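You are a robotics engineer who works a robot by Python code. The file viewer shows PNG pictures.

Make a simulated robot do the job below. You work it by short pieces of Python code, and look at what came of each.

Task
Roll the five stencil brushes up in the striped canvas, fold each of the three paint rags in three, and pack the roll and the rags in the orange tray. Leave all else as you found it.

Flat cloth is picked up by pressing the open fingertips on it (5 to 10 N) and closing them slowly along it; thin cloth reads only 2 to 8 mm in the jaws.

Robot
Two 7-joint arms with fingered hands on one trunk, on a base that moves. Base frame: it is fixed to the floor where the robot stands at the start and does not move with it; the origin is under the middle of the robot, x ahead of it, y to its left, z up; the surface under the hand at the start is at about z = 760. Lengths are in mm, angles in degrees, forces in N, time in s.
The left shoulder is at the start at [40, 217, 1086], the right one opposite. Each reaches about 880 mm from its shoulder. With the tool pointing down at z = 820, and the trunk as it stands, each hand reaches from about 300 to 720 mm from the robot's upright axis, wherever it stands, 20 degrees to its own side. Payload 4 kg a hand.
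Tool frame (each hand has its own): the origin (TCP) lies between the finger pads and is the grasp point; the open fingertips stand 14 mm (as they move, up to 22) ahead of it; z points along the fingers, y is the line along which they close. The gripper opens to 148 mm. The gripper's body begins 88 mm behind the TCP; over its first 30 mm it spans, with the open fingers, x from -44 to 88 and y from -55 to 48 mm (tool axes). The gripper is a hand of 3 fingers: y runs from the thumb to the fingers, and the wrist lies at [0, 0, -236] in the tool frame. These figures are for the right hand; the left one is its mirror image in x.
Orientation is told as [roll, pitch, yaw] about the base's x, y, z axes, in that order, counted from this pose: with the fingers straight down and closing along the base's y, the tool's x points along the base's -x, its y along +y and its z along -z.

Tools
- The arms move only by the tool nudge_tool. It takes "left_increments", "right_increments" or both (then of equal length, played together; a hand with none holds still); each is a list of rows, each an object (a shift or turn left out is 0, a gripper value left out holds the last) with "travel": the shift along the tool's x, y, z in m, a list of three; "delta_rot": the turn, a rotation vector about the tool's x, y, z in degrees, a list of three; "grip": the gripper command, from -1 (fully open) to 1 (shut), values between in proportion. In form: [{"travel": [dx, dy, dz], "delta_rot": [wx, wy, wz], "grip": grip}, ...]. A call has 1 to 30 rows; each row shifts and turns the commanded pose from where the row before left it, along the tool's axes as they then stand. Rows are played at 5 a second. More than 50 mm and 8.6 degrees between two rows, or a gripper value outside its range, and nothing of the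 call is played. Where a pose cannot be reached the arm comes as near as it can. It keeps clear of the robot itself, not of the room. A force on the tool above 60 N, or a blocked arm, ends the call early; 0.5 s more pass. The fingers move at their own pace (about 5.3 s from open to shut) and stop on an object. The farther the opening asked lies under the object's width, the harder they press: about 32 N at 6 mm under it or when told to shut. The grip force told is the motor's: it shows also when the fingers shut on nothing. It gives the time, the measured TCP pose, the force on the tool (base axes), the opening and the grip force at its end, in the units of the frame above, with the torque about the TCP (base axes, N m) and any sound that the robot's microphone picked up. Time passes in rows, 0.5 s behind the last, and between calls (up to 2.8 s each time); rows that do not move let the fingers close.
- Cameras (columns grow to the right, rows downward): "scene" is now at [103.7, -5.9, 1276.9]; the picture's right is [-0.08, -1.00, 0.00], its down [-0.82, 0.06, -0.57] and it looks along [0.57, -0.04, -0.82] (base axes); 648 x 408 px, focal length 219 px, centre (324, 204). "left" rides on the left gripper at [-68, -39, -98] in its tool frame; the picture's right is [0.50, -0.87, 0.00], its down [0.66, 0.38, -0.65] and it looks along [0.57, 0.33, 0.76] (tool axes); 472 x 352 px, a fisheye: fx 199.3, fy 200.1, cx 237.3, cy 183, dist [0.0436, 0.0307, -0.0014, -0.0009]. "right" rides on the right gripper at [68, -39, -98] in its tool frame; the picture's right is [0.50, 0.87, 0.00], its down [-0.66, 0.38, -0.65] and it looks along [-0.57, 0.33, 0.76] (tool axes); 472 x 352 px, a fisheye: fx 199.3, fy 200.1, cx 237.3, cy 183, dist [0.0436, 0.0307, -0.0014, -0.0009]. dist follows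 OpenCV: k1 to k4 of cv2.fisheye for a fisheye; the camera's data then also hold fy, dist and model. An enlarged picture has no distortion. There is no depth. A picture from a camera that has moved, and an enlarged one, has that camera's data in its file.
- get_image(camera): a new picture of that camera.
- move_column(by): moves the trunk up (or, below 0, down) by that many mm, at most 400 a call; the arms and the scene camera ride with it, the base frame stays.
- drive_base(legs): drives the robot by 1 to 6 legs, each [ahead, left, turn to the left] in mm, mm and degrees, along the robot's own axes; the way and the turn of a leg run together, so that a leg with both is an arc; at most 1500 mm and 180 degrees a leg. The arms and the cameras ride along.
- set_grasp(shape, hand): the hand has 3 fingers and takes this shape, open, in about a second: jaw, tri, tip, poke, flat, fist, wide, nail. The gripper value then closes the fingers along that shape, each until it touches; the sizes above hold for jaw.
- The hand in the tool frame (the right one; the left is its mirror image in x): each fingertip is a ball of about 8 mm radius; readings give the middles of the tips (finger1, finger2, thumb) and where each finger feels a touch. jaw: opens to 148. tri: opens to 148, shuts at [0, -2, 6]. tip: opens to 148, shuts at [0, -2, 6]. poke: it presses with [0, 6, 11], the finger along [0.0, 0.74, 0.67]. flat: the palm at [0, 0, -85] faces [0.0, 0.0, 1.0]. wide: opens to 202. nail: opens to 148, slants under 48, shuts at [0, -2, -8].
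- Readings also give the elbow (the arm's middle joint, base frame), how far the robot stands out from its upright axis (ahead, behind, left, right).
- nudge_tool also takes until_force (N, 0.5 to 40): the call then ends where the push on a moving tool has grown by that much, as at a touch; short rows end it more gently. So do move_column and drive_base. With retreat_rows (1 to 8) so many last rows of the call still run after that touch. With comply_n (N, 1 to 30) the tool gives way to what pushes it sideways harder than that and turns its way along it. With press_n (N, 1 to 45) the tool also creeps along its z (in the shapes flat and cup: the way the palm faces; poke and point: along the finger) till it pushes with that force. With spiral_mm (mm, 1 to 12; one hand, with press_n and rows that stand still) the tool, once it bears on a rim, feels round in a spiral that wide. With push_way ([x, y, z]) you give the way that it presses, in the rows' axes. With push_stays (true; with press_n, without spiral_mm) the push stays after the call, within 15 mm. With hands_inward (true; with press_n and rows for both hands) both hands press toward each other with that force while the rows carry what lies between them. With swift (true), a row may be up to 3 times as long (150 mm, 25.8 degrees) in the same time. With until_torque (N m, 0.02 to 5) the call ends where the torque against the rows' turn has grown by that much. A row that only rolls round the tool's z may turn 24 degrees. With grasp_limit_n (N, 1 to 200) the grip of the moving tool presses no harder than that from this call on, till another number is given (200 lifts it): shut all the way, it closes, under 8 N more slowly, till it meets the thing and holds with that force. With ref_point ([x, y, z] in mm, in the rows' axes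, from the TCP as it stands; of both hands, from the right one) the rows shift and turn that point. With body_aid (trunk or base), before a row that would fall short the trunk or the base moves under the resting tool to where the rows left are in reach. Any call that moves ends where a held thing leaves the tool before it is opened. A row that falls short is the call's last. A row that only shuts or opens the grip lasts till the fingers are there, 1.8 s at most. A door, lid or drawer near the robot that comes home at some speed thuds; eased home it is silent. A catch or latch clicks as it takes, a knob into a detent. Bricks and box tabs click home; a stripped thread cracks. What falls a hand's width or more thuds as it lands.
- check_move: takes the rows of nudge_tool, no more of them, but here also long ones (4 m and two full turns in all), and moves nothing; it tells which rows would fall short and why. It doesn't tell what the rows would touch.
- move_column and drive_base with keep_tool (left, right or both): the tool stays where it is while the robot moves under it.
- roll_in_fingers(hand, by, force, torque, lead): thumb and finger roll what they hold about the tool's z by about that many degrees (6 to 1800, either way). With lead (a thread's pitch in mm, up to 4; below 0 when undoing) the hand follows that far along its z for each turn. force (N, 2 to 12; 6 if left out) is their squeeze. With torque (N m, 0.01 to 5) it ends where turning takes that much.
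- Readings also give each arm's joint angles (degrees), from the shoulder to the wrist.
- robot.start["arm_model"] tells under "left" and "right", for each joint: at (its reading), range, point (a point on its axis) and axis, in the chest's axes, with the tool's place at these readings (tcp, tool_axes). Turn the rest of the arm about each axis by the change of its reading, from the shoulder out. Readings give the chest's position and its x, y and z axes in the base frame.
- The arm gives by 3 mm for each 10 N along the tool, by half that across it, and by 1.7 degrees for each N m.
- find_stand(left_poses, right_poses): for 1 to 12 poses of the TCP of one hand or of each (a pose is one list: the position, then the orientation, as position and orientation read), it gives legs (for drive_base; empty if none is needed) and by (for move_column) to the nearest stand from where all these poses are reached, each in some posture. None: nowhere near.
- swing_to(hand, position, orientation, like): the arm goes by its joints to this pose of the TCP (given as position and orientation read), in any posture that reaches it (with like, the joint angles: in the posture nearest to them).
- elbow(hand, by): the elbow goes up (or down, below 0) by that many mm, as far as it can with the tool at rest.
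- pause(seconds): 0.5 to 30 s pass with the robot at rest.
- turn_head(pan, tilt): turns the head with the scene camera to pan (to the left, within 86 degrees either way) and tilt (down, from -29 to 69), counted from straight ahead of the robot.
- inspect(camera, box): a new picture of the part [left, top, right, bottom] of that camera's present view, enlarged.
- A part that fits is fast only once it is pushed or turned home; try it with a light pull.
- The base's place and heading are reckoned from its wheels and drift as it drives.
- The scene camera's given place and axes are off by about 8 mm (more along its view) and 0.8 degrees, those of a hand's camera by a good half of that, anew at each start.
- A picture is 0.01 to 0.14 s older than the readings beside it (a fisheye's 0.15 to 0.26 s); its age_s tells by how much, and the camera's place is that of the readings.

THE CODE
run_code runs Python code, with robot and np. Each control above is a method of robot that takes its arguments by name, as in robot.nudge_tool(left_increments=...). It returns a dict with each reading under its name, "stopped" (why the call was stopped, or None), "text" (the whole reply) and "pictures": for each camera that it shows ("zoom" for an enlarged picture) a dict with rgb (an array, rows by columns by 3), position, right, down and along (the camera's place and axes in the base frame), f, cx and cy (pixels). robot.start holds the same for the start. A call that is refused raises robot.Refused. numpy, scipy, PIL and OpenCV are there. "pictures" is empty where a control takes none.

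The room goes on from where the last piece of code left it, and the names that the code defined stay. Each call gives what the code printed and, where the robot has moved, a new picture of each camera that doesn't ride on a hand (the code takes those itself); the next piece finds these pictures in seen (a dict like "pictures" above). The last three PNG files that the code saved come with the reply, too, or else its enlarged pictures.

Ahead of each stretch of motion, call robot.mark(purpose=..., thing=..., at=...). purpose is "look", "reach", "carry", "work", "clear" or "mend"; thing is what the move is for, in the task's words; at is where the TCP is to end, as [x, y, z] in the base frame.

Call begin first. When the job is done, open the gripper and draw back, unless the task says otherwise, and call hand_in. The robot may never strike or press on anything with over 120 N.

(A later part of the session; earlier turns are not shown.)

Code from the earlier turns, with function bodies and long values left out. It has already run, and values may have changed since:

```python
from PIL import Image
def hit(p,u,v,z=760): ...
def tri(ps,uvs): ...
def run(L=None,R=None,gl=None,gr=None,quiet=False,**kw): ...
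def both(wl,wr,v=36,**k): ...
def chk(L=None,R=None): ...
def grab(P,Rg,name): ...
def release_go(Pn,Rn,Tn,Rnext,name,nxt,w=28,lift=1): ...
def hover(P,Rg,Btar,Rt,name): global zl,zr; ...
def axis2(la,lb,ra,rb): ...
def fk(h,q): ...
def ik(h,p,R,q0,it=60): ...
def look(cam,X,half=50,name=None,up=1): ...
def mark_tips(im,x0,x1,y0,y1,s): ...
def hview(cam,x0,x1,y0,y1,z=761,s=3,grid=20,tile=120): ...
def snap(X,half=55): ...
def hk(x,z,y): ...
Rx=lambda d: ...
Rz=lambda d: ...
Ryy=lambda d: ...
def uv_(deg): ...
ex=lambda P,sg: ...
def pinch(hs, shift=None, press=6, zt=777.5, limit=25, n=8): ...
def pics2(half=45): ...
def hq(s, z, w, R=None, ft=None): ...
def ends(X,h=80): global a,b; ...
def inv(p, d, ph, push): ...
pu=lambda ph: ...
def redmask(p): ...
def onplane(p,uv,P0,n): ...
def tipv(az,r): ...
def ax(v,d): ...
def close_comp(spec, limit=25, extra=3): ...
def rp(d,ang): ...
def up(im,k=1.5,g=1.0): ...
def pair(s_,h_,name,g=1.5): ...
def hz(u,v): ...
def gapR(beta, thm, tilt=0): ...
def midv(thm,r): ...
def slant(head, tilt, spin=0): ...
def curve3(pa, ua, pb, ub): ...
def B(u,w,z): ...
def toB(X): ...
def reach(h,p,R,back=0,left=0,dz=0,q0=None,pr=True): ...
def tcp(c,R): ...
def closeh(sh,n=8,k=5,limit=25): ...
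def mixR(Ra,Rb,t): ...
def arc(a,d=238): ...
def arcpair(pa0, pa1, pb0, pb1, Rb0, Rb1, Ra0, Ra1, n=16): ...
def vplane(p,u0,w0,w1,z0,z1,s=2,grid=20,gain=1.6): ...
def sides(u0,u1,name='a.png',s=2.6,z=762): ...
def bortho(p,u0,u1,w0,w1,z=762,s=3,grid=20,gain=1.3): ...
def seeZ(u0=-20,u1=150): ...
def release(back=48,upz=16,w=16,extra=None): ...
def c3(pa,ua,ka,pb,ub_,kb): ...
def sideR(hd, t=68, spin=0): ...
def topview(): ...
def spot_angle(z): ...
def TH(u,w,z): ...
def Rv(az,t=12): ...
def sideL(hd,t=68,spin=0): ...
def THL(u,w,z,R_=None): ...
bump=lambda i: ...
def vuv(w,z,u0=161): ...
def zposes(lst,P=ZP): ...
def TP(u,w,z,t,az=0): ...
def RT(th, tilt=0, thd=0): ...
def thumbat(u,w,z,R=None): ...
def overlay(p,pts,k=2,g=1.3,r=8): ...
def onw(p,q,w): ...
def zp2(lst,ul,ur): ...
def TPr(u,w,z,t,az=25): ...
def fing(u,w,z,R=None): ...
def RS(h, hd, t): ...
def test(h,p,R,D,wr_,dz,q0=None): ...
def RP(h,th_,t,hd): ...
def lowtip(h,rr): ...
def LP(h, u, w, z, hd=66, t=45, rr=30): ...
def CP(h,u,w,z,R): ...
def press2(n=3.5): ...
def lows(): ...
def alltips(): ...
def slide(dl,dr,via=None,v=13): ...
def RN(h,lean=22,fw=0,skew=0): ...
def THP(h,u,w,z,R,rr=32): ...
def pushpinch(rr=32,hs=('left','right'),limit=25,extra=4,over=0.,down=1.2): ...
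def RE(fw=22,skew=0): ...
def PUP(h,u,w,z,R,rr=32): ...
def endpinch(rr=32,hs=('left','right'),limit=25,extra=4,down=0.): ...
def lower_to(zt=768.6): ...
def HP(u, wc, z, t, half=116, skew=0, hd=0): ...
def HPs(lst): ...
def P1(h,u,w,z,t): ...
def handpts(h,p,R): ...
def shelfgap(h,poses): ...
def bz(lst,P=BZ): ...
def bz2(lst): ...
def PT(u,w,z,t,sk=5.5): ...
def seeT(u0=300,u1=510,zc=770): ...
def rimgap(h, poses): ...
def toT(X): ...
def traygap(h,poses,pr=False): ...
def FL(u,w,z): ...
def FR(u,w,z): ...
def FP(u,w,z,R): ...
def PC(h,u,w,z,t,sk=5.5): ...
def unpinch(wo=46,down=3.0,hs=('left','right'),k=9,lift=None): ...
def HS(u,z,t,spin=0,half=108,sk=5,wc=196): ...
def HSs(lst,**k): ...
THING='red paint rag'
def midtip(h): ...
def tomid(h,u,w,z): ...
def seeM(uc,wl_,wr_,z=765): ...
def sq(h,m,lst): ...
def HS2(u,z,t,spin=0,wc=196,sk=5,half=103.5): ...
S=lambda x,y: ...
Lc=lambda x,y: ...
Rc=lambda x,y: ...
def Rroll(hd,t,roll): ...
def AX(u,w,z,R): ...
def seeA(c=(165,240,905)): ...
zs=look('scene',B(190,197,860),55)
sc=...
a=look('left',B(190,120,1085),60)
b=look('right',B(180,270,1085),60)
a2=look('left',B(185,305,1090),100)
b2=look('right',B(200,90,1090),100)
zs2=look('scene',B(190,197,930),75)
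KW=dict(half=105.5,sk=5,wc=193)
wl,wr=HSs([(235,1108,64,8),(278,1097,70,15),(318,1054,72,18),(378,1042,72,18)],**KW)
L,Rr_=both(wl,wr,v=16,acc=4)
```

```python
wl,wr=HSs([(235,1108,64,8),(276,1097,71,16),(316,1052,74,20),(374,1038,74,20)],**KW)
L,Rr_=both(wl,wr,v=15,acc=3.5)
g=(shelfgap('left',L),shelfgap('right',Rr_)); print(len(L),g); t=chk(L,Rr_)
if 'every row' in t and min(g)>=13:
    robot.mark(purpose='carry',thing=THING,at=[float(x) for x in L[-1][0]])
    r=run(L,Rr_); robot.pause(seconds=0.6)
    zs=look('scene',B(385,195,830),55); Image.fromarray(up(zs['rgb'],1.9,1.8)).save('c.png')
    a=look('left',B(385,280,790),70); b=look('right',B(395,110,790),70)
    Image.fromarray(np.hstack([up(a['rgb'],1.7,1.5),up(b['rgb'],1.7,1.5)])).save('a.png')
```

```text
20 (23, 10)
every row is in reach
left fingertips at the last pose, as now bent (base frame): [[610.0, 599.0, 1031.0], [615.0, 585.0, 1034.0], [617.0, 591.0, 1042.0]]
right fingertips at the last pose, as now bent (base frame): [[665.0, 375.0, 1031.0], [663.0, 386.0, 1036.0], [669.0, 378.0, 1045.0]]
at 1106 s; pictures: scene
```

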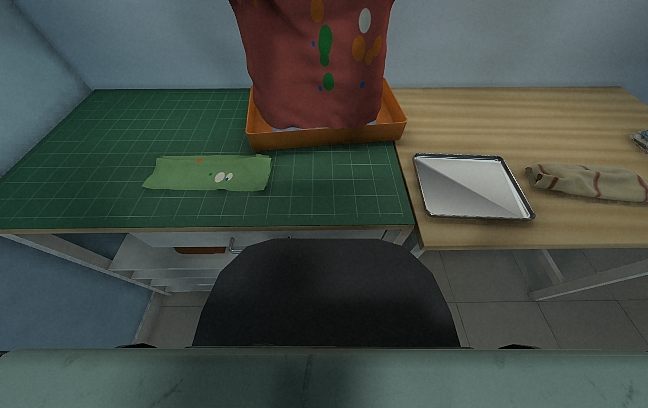

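```python
for (p,R),(q,Q) in zip(L,Rr_):
    X=handpts('right',q,Q); d=np.hypot(np.maximum(295-X[:,0],0),np.maximum(1146-X[:,2],0))
    print(toB(q).round(),round(d.min()),d.argmin(),X[d.argmin()].round(),shelfgap('left',[(p,R)]))
```

```text
[ 189.   91. 1116.] 94 0 [ 203.   92. 1126.] 111
[ 194.   91. 1115.] 90 0 [ 208.   92. 1125.] 107
[ 202.   90. 1114.] 82 0 [ 215.   91. 1125.] 100
[ 213.   89. 1113.] 73 0 [ 226.   90. 1124.] 90
[ 226.   88. 1112.] 61 0 [ 239.   88. 1123.] 79
[ 238.   88. 1110.] 51 0 [ 251.   87. 1121.] 68
[ 250.   87. 1107.] 42 0 [ 262.   86. 1119.] 59
[ 261.   87. 1104.] 35 1 [ 260.   78. 1152.] 51
[ 272.   87. 1100.] 25 1 [ 270.   76. 1147.] 46
[ 283.   87. 1093.] 17 1 [ 279.   74. 1140.] 37
[ 293.   87. 1084.] 17 1 [ 288.   74. 1131.] 31
[ 302.   87. 1073.] 14 2 [ 281.   64. 1148.] 32
[ 313.   87. 1063.] 10 2 [ 290.   63. 1137.] 29
[ 324.   87. 1055.] 17 2 [ 301.   62. 1129.] 24
[ 337.   87. 1050.] 22 2 [ 313.   62. 1124.] 23
[ 351.   87. 1046.] 26 2 [ 327.   62. 1120.] 26
[ 363.   87. 1043.] 29 3 [ 294.   63. 1117.] 29
[ 371.   87. 1041.] 31 52 [ 288.   89. 1116.] 31
[ 376.   87. 1040.] 31 52 [ 293.   89. 1115.] 32
[ 377.   87. 1040.] 31 52 [ 294.   89. 1115.] 33
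at 1106 s; pictures: none, as the robot has not moved
```

```python
wl,wr=HSs([(235,1107,64,8),(272,1094,70,16),(306,1046,72,20),(374,1038,72,20)],**KW)
L,Rr_=both(wl,wr,v=15,acc=3.5)
g=(shelfgap('left',L),shelfgap('right',Rr_)); print(len(L),g); t=chk(L,Rr_)
if 'every row' in t and min(g)>=15:
    robot.mark(purpose='carry',thing=THING,at=[float(x) for x in L[-1][0]])
    r=run(L,Rr_); robot.pause(seconds=0.6)
    zs=look('scene',B(385,195,830),55); Image.fromarray(up(zs['rgb'],1.9,1.8)).save('c.png')
    a=look('left',B(385,280,790),70); b=look('right',B(395,110,790),70)
    Image.fromarray(np.hstack([up(a['rgb'],1.7,1.5),up(b['rgb'],1.7,1.5)])).save('a.png')
```

```text
20 (27, 18)
every row is in reach
left fingertips at the last pose, as now bent (base frame): [[610.0, 598.0, 1031.0], [615.0, 584.0, 1034.0], [617.0, 590.0, 1042.0]]
right fingertips at the last pose, as now bent (base frame): [[665.0, 375.0, 1031.0], [663.0, 386.0, 1036.0], [669.0, 378.0, 1045.0]]
left [609.3, 585.8, 1040.6] [-71.0, 19.0, 109.7] F [-2.8, -5.5, -4.1] w 0.0 gf 24.5 tips [[-13.4, 3.7, 5.9], [0.9, 6.6, 6.1], [-0.6, -4.0, 6.8]]
right [658.1, 379.3, 1039.4] [-71.0, -18.6, 97.0] F [0.3, -0.4, 3.1] w 0.0 gf 24.7 tips [[7.3, 5.2, 8.6], [-5.2, 4.4, 6.9], [-0.1, -8.1, 7.9]]
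 t 1110.3 stopped None {"left joints allow a turn about the tool's z of": [300.0, -80.0], "right joints allow a turn about the tool's z of": [90.0, -300.0]}
at 1111 s; pictures: scene, c.png, a.png
```

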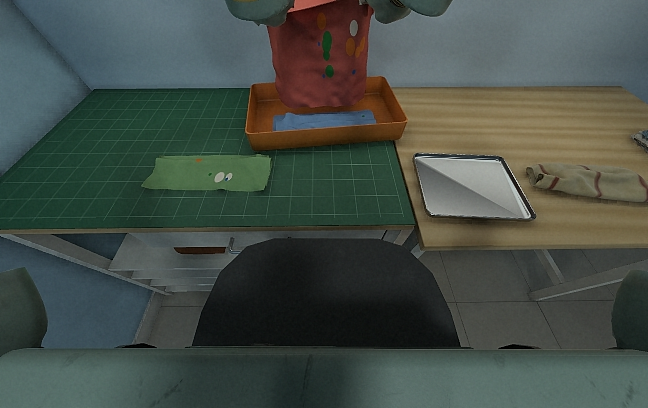

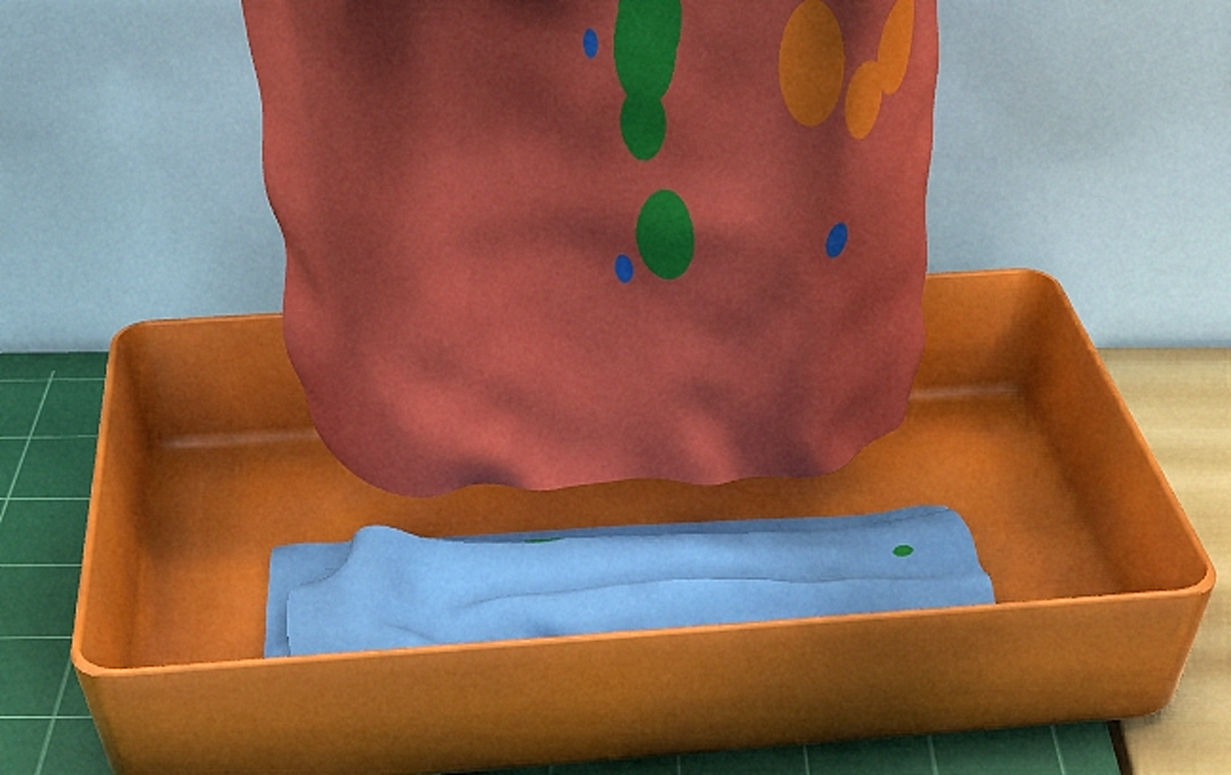

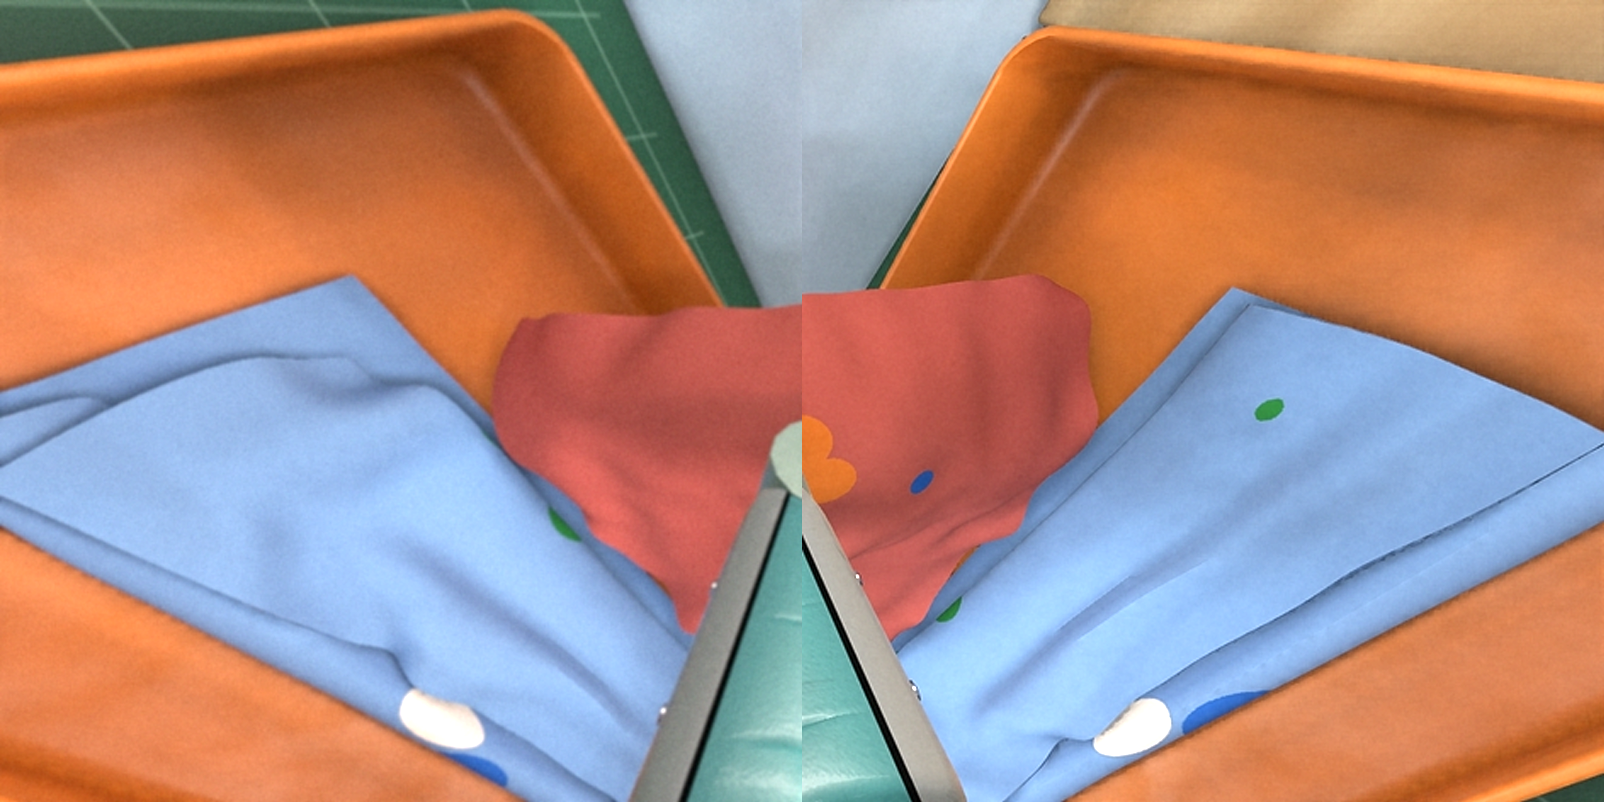

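```python
sc=[(283,320),(285,345),(310,410),(335,460),(380,490),(420,497),(485,485),(545,490),(640,478),(710,485),(780,477),(830,474),(865,447),(905,428),(910,370),(925,335)]
print('left cam');E=c3(a,[(522,318),(495,380),(497,430),(530,468),(575,505),(600,540),(650,575),(675,600),(690,632)],1.7,zs,sc,1.9)
print('right cam');E=c3(b,[(x-802,y) for x,y in [(1040,275),(1085,300),(1090,380),(1098,420),(1070,460),(1035,490),(1020,530),(975,545),(945,590),(925,620),(895,640)]],1.7,zs,sc,1.9)
for sp,rp in (((836,240),(921,482)),((903,551),(1269,409))):
    X,e=tri([zs,b],[S(*sp),Rc(*rp)]); print(toB(X).round(),e)
X,e=tri([zs,a],[S(272,548),Lc(354,276)]); print(toB(X).round(),e)
X,e=tri([a,b],[Lc(565,525),Rc(948,608)]); print(toB(X).round(),e)
```

```text
left cam
[[394.0, 324.0, 822.0], [354.0, 320.0, 869.0], [377.0, 285.0, 790.0], [377.0, 266.0, 792.0], [382.0, 243.0, 791.0], [381.0, 222.0, 790.0], [389.0, 191.0, 789.0], [393.0, 167.0, 785.0], [388.0, 148.0, 788.0]]
right cam
[[441.0, 68.0, 812.0], [427.0, 71.0, 798.0], [409.0, 96.0, 786.0], [394.0, 105.0, 789.0], [389.0, 123.0, 790.0], [390.0, 143.0, 787.0], [380.0, 158.0, 792.0], [388.0, 181.0, 790.0], [381.0, 208.0, 792.0], [375.0, 228.0, 793.0], [376.0, 251.0, 795.0]]
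[381. 116. 890.] [array([-1.1, -1.4]), array([ 2.4, -0.5])]
[365.  76. 771.] [array([-0.8, -0.5]), array([ 2.1, -0.6])]
[383. 347. 762.] [array([ 2. , -0.9]), array([-3.6, -2.2])]
[380. 229. 771.] [array([-1.1,  0.7]), array([-0.9, -0.7])]
at 1111 s; pictures: none, as the robot has not moved
```

```python
u0=386; z0=1020
wl,wr=HSs([(u0,z0+7,72,20),(u0-2,z0-4,71,19),(u0-20,z0-17,68,17),(u0-52,z0-39,64,13),(u0-92,z0-64,58,8)],**KW)
L,Rr_=both(wl,wr,v=8,acc=3,rad=10)
g=(shelfgap('left',L),shelfgap('right',Rr_)); print(len(L),g); t=chk(L,Rr_)
def see2(c=(370,195,800)):
    global zs,a,b
    zs=look('scene',B(*c),55); Image.fromarray(up(zs['rgb'],1.9,1.8)).save('c.png')
    a=look('left',B(c[0]-10,290,785),75); b=look('right',B(c[0]+5,100,785),75)
    Image.fromarray(np.hstack([up(a['rgb'],1.7,1.5),up(b['rgb'],1.7,1.5)])).save('a.png')
if 'every row' in t and min(g)>=15:
    robot.mark(purpose='work',thing=THING,at=[float(x) for x in L[-1][0]])
    r=run(L,Rr_); see2()
```

```text
20 (30, 30)
every row is in reach
left fingertips at the last pose, as now bent (base frame): [[530.0, 589.0, 950.0], [533.0, 574.0, 950.0], [538.0, 577.0, 957.0]]
right fingertips at the last pose, as now bent (base frame): [[585.0, 364.0, 950.0], [583.0, 375.0, 952.0], [591.0, 370.0, 961.0]]
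left [530.7, 574.2, 958.6] [-57.8, 6.8, 107.7] F [-1.0, -4.6, -3.4] w 0.0 gf 25.0 tips [[-13.4, 3.7, 5.9], [0.9, 6.6, 6.1], [0.1, -3.5, 7.9]]
right [579.5, 369.5, 959.4] [-57.9, -7.0, 99.0] F [0.7, -0.4, 3.2] w 0.0 gf 24.9 tips [[7.3, 5.2, 8.6], [-5.2, 4.4, 6.9], [-0.1, -8.1, 7.9]]
 t 1115.7 stopped None {"left joints allow a turn about the tool's z of": [290.0, -100.0], "right joints allow a turn about the tool's z of": [110.0, -290.0]}
at 1116 s; pictures: scene, c.png, a.png
```

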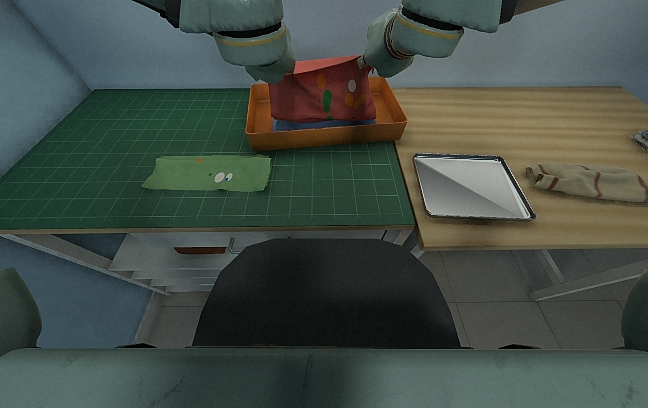

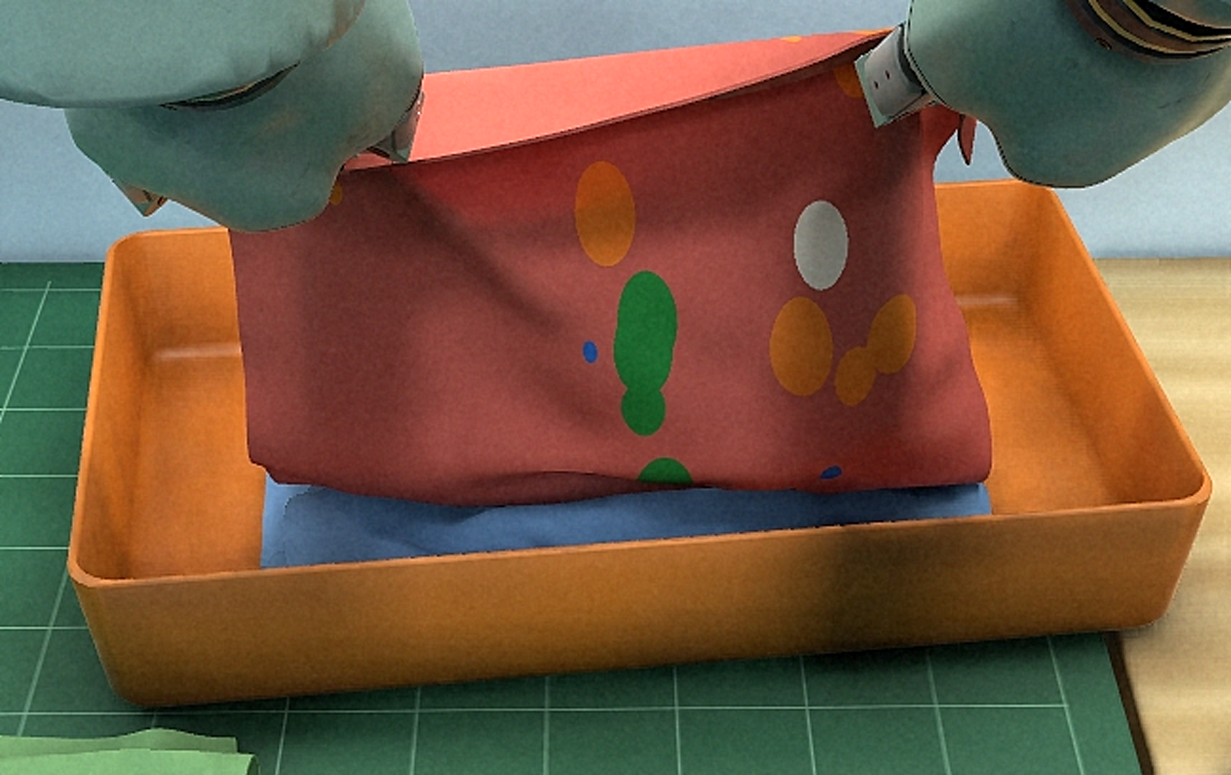

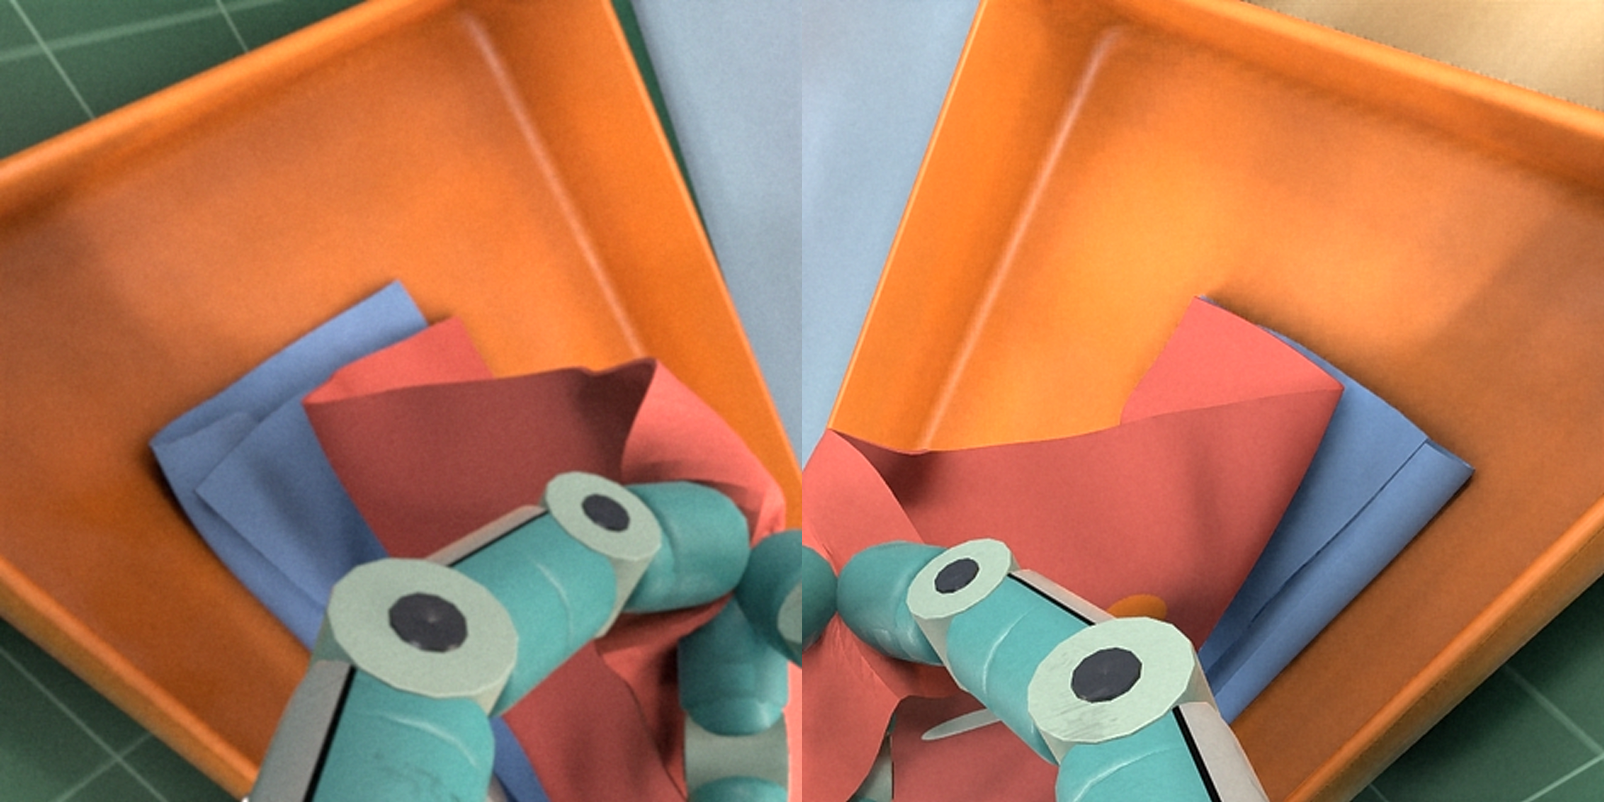

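```python
print('L corner',toB(hit(a,*Lc(458,316),z=771)).round(),'blue',toB(hit(a,*Lc(398,280),z=764)).round(),'blue near',toB(hit(a,*Lc(150,442),z=767)).round())
print('R corner',toB(hit(b,*Rc(1197,296),z=771)).round(),'blue near',toB(hit(b,*Rc(1474,468),z=767)).round())
X,e=tri([zs,a],[S(250,460),Lc(305,403)]); print('L bend',toB(X).round(),e)
X,e=tri([zs,b],[S(991,470),Rc(1343,388)]); print('R bend',toB(X).round(),e)
for q in [(300,483),(460,506),(600,495),(720,488),(850,492),(980,482)]: print(toB(hit(zs,*S(*q),z=778)).round())
alltips()
```

```text
L corner [391. 329. 771.] blue [382. 346. 764.] blue near [286. 338. 767.]
R corner [403.  51. 771.] blue near [302.  42. 767.]
L bend [307. 335. 813.] [array([ 1.3, -0.9]), array([-2.7, -1.5])]
R bend [337.  43. 786.] [array([-0.7, -0.4]), array([ 1.6, -0.6])]
[342. 327. 778.]
[326. 260. 778.]
[332. 203. 778.]
[337. 153. 778.]
[333. 100. 778.]
[340.  46. 778.]
left [[281.0, 311.0, 951.0], [282.0, 296.0, 950.0], [288.0, 299.0, 957.0]]
right [[303.0, 82.0, 950.0], [302.0, 94.0, 953.0], [309.0, 88.0, 962.0]]
at 1116 s; pictures: none, as the robot has not moved
```

```python
wl,wr=HSs([(274,936,54,4),(258,916,50,0)],**KW)
L,Rr_=both(wl,wr,v=8,acc=3,rad=10)
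print(len(L),traygap('left',L),traygap('right',Rr_)); t=chk(L,Rr_)
if 'every row' in t:
    robot.mark(purpose='work',thing=THING,at=[float(x) for x in L[-1][0]])
    r=run(L,Rr_); see2((350,195,810))
```

```text
10 79 79
every row is in reach
left fingertips at the last pose, as now bent (base frame): [[494.0, 584.0, 913.0], [497.0, 569.0, 911.0], [503.0, 572.0, 918.0]]
right fingertips at the last pose, as now bent (base frame): [[549.0, 357.0, 910.0], [546.0, 369.0, 912.0], [555.0, 366.0, 920.0]]
left [495.7, 569.1, 919.7] [-50.1, 0.1, 103.3] F [-1.2, -4.7, -2.5] w 0.0 gf 24.9 tips [[-13.4, 3.7, 5.9], [0.9, 6.6, 6.1], [0.1, -3.5, 7.9]]
right [543.7, 364.3, 919.9] [-49.9, 0.0, 103.3] F [0.1, 0.2, 2.8] w 0.0 gf 25.2 tips [[7.3, 5.2, 8.6], [-5.2, 4.4, 6.9], [-0.1, -8.1, 7.9]]
 t 1118.3 stopped None {"left joints allow a turn about the tool's z of": [280.0, -110.0], "right joints allow a turn about the tool's z of": [130.0, -270.0]}
at 1118 s; pictures: scene, c.png, a.png
```

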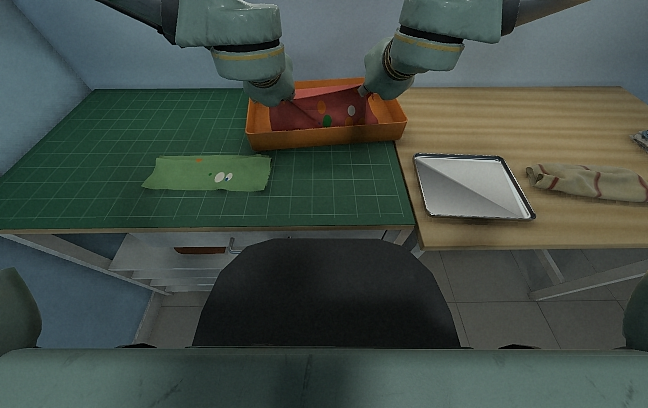

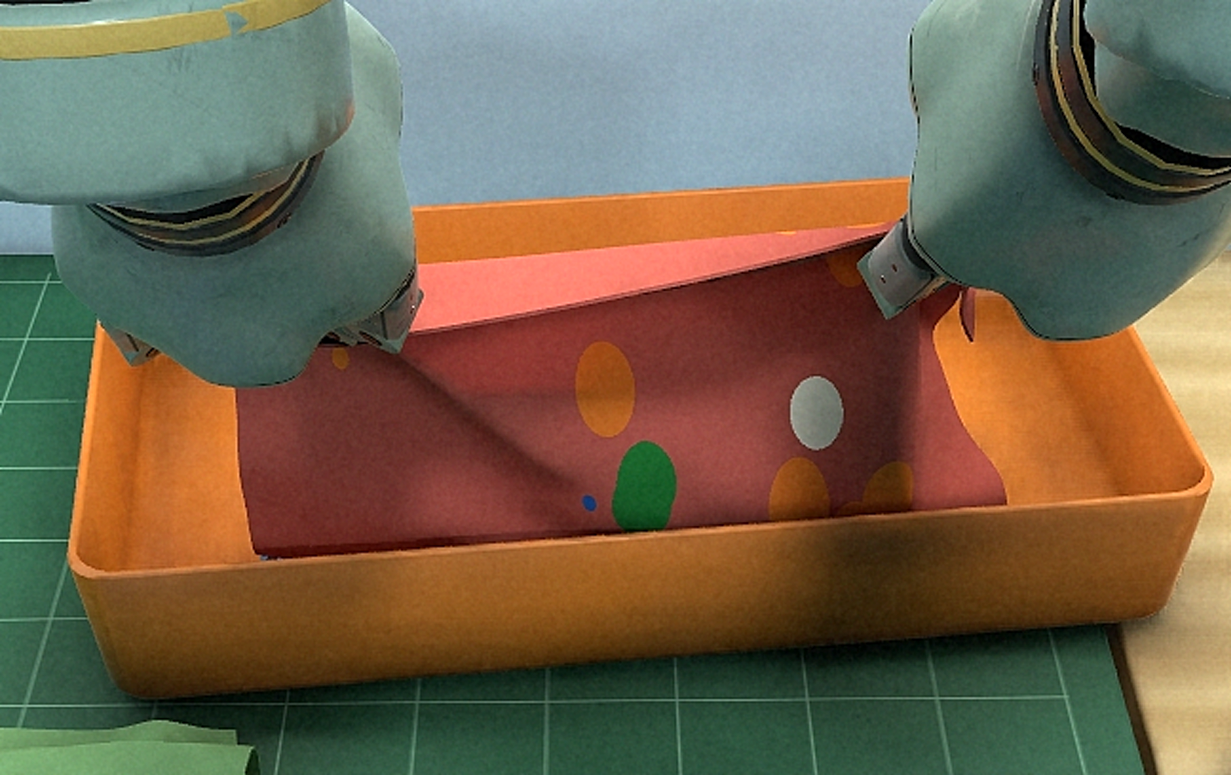

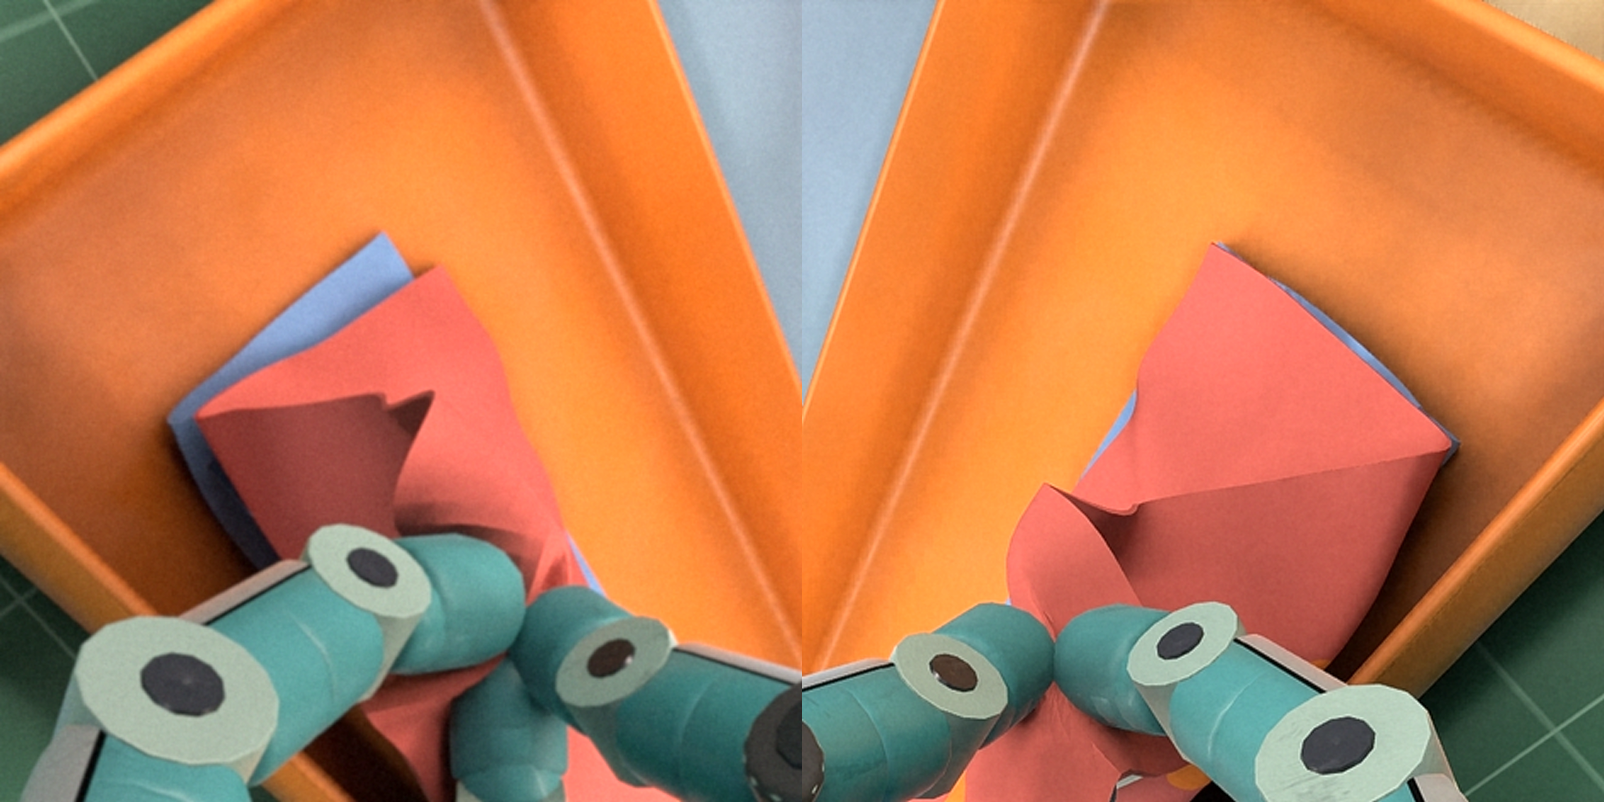

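```python
print('L corner',toB(hit(a,*Lc(441,264),z=771)).round(),'bend',toB(hit(a,*Lc(196,414),z=780)).round(),'blue near',toB(hit(a,*Lc(167,418),z=767)).round())
print('R corner',toB(hit(b,*Rc(1214,243),z=771)).round(),'bend',toB(hit(b,*Rc(1451,445),z=778)).round(),'blue near',toB(hit(b,*Rc(1459,442),z=767)).round())
X,e=tri([zs,a],[S(254,550),Lc(196,414)]); print('L bend',toB(X).round(),e)
# top corners
X,e=tri([zs,b],[S(972,340),Rc(1045,485)]); print('R top corner?',toB(X).round(),e)
```

```text
L corner [390. 330. 771.] bend [288. 336. 780.] blue near [286. 338. 767.]
R corner [401.  52. 771.] bend [299.  43. 778.] blue near [302.  43. 767.]
L bend [286. 337. 784.] [array([ 0.8, -0.4]), array([-1.5, -0.7])]
R top corner? [308.  78. 872.] [array([-10.7, -23.1]), array([47.8,  2.2])]
at 1118 s; pictures: none, as the robot has not moved
```

```python
wl,wr=HSs([(296,908,45,0),(342,889,39,0),(382,861,34,0),(406,836,31,0),(417,817,30,0)],**KW)
L,Rr_=both(wl,wr,v=12,acc=3.5,rad=15)
print(len(L),traygap('left',L,True),traygap('right',Rr_,True),shelfgap('left',L),shelfgap('right',Rr_)); t=chk(L,Rr_)
if 'every row' in t and min(traygap('left',L),traygap('right',Rr_))>8:
    robot.mark(purpose='work',thing=THING,at=[float(x) for x in L[-1][0]])
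    r=run(L,Rr_); see2((370,195,800))
```

```text
20 (46, (np.int64(10), array([ -2., 159., 844.]))) (35, (np.int64(6), array([  -9., -170.,  844.]))) 27 19
every row is in reach
left fingertips at the last pose, as now bent (base frame): [[650.0, 608.0, 815.0], [652.0, 593.0, 814.0], [661.0, 596.0, 818.0]]
right fingertips at the last pose, as now bent (base frame): [[705.0, 380.0, 812.0], [702.0, 391.0, 814.0], [714.0, 389.0, 819.0]]
left [654.7, 593.2, 822.1] [-30.1, 0.0, 103.3] F [-0.4, -4.4, -1.1] w 0.0 gf 25.1 tips [[-13.4, 3.7, 5.9], [0.9, 6.6, 6.1], [0.1, -3.5, 7.9]]
right [703.7, 387.9, 822.7] [-30.2, -0.5, 103.5] F [-0.9, 1.0, 0.8] w 0.0 gf 24.8 tips [[7.3, 5.2, 8.6], [-5.2, 4.4, 6.9], [-0.3, -9.6, 8.2]]
 t 1122.9 stopped None {"left joints allow a turn about the tool's z of": [210.0, -150.0], "right joints allow a turn about the tool's z of": [150.0, -190.0]}
at 1123 s; pictures: scene, c.png, a.png
```

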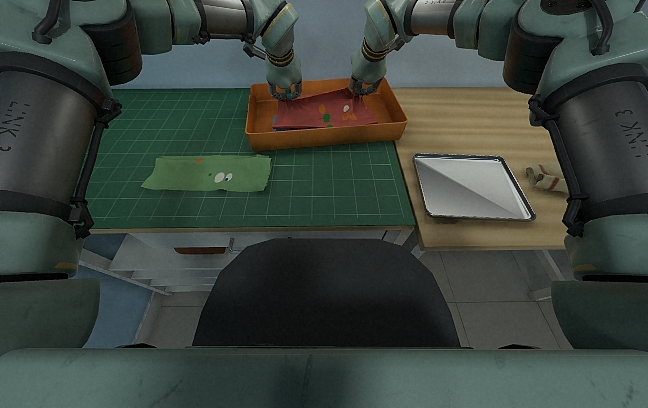

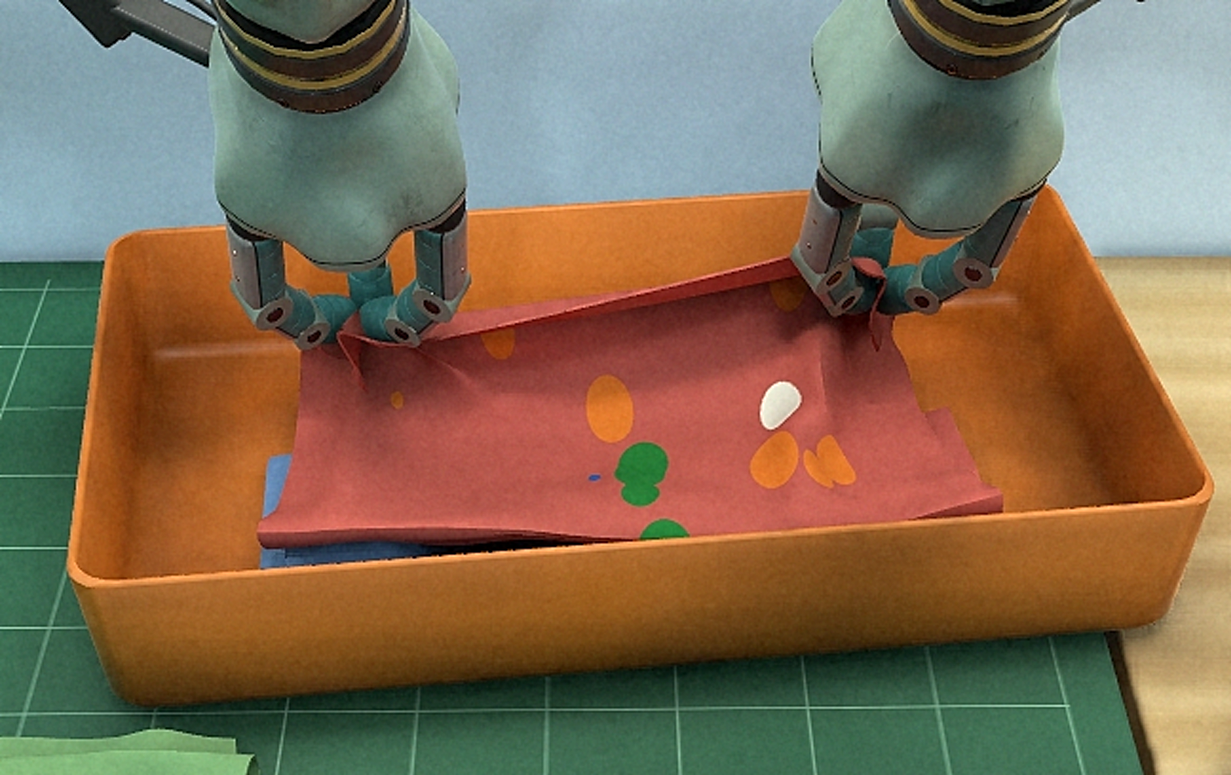

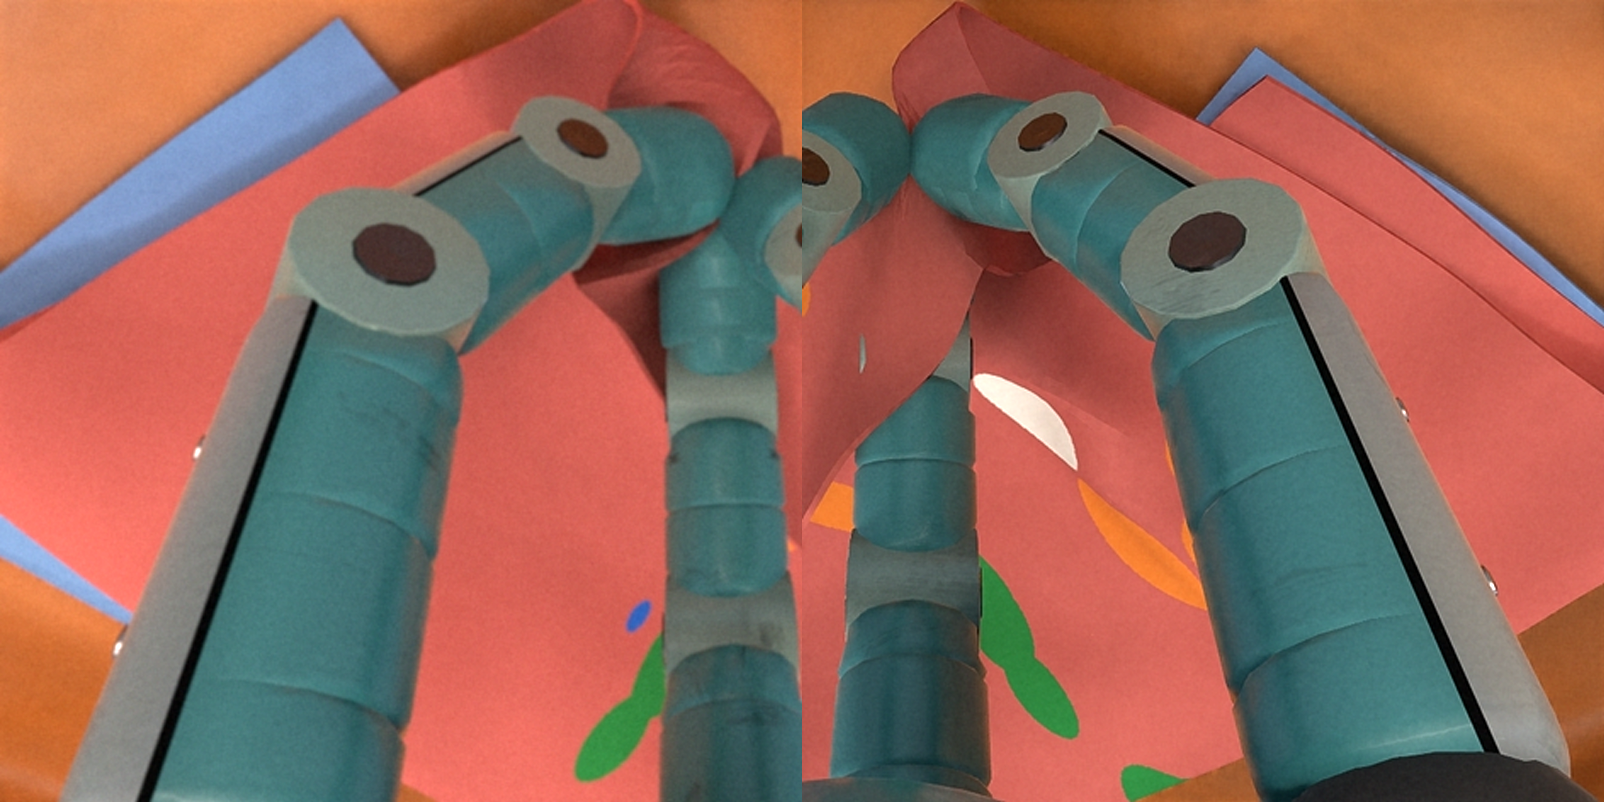

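```python
a=look('left',B(345,310,780),125); b=look('right',B(360,80,780),125)
Image.fromarray(np.hstack([up(a['rgb'],1.7,1.4),up(b['rgb'],1.7,1.4)])).save('a.png')
Image.fromarray(np.hstack([bortho(a,260,450,230,380,z=777,s=4,gain=1.4),bortho(b,260,450,10,160,z=777,s=4,gain=1.4)])).save('b.png')
alltips()
for q in [(258,540),(460,540),(640,540)]: print(toB(hit(zs,*S(*q),z=779)).round())
```

```text
left [[404.0, 312.0, 815.0], [403.0, 297.0, 814.0], [412.0, 299.0, 817.0]]
right [[424.0, 81.0, 813.0], [423.0, 93.0, 815.0], [436.0, 90.0, 820.0]]
[303. 339. 779.]
[302. 259. 779.]
[302. 187. 779.]
at 1123 s; pictures: a.png, b.png
```

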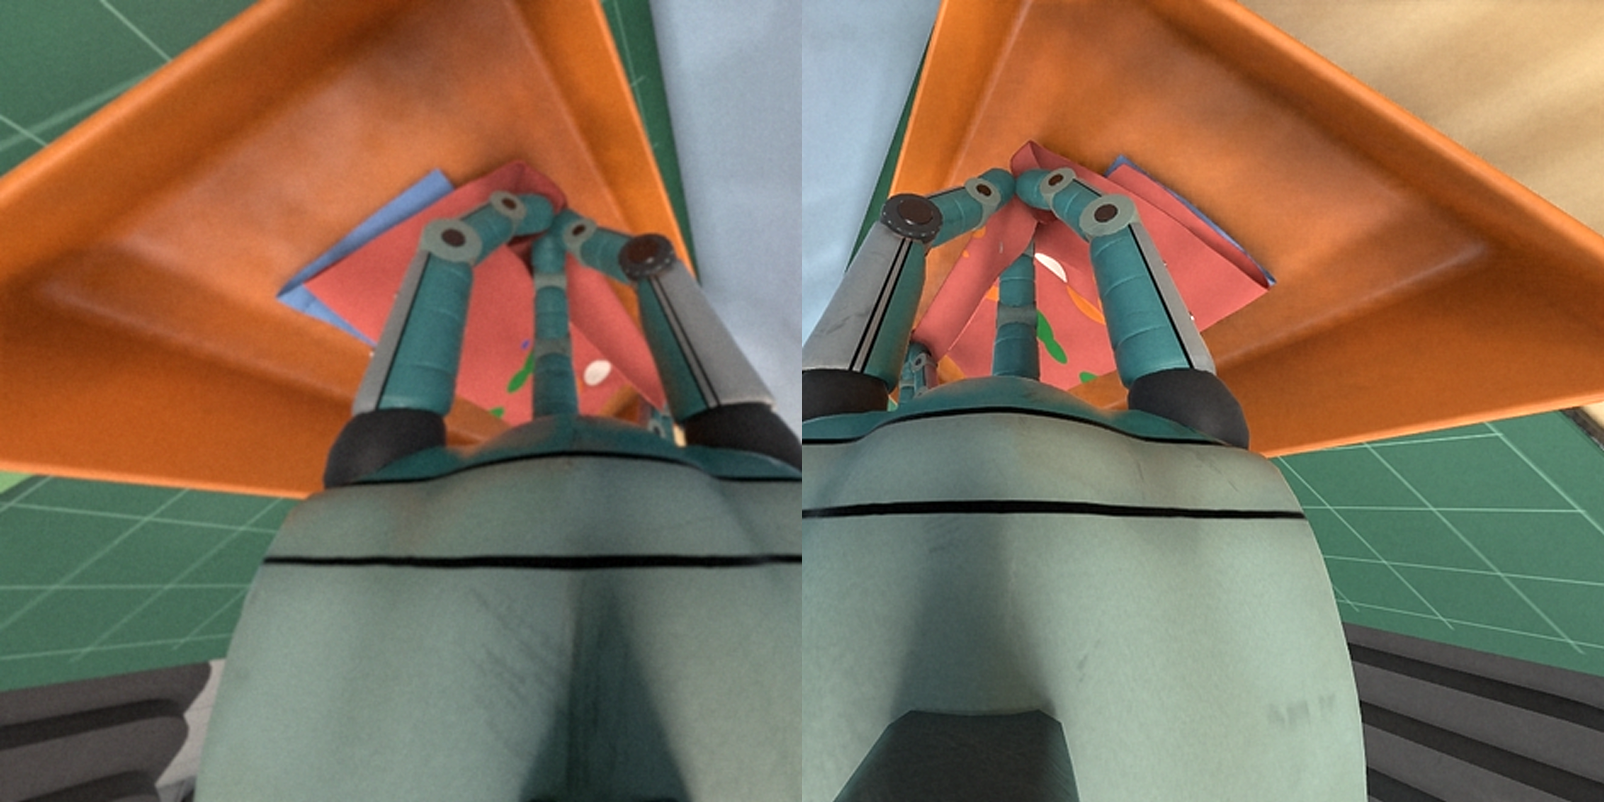

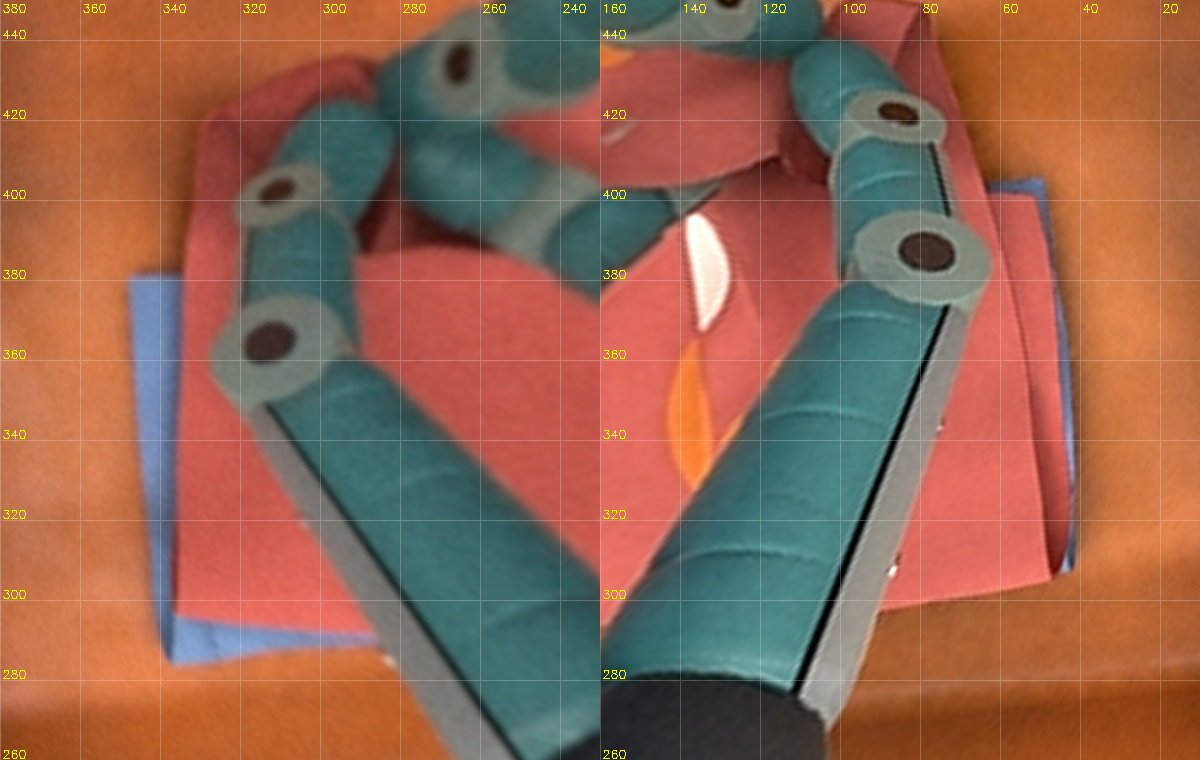

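```python
wl,wr=HSs([(408,814,25,0),(385,816,16,0),(362,812,7,0),(343,805,1,0)],**dict(KW,sk=4))
L,Rr_=both(wl,wr,v=9,acc=3,rad=12)
print(len(L),traygap('left',L,True),traygap('right',Rr_,True),shelfgap('left',L),shelfgap('right',Rr_)); t=chk(L,Rr_)
def see3(uc=345,z=780):
    global zs,a,b
    zs=look('scene',B(350,195,800),42); Image.fromarray(up(zs['rgb'],1.9,1.8)).save('c.png')
    a=look('left',B(uc,300,z),110); b=look('right',B(uc+10,90,z),110)
    Image.fromarray(np.hstack([up(a['rgb'],1.7,1.4),up(b['rgb'],1.7,1.4)])).save('a.png')
    Image.fromarray(np.hstack([bortho(a,260,450,230,380,z=z,s=4,gain=1.4),bortho(b,260,450,10,160,z=z,s=4,gain=1.4)])).save('b.png')
if 'every row' in t and min(traygap('left',L),traygap('right',Rr_))>8 and min(shelfgap('left',L),shelfgap('right',Rr_))>10:
    robot.mark(purpose='work',thing=THING,at=[float(x) for x in L[-1][0]])
    r=run(L,Rr_); see3()
```

```text
20 (44, (np.int64(10), array([-52., 167., 855.]))) (36, (np.int64(6), array([  -9., -170.,  844.]))) 39 39
every row is in reach
left fingertips at the last pose, as now bent (base frame): [[578.0, 596.0, 805.0], [579.0, 581.0, 805.0], [589.0, 584.0, 804.0]]
right fingertips at the last pose, as now bent (base frame): [[627.0, 368.0, 802.0], [626.0, 380.0, 803.0], [639.0, 377.0, 802.0]]
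left [585.7, 583.6, 810.7] [-1.0, 0.1, 102.6] F [1.8, -4.1, 0.0] w 0.0 gf 25.1 tips [[-13.4, 3.7, 5.9], [0.9, 6.6, 6.1], [0.1, -3.5, 7.9]]
right [633.9, 378.6, 811.6] [-0.7, -0.2, 102.3] F [-1.7, 1.9, -1.0] w 0.0 gf 25.0 tips [[7.3, 5.2, 8.6], [-5.2, 4.4, 6.9], [-0.3, -9.6, 8.2]]
 t 1127.7 stopped None {"left joints allow a turn about the tool's z of": [170.0, -170.0], "right joints allow a turn about the tool's z of": [200.0, -150.0]}
at 1128 s; pictures: scene, c.png, a.png, b.png
```

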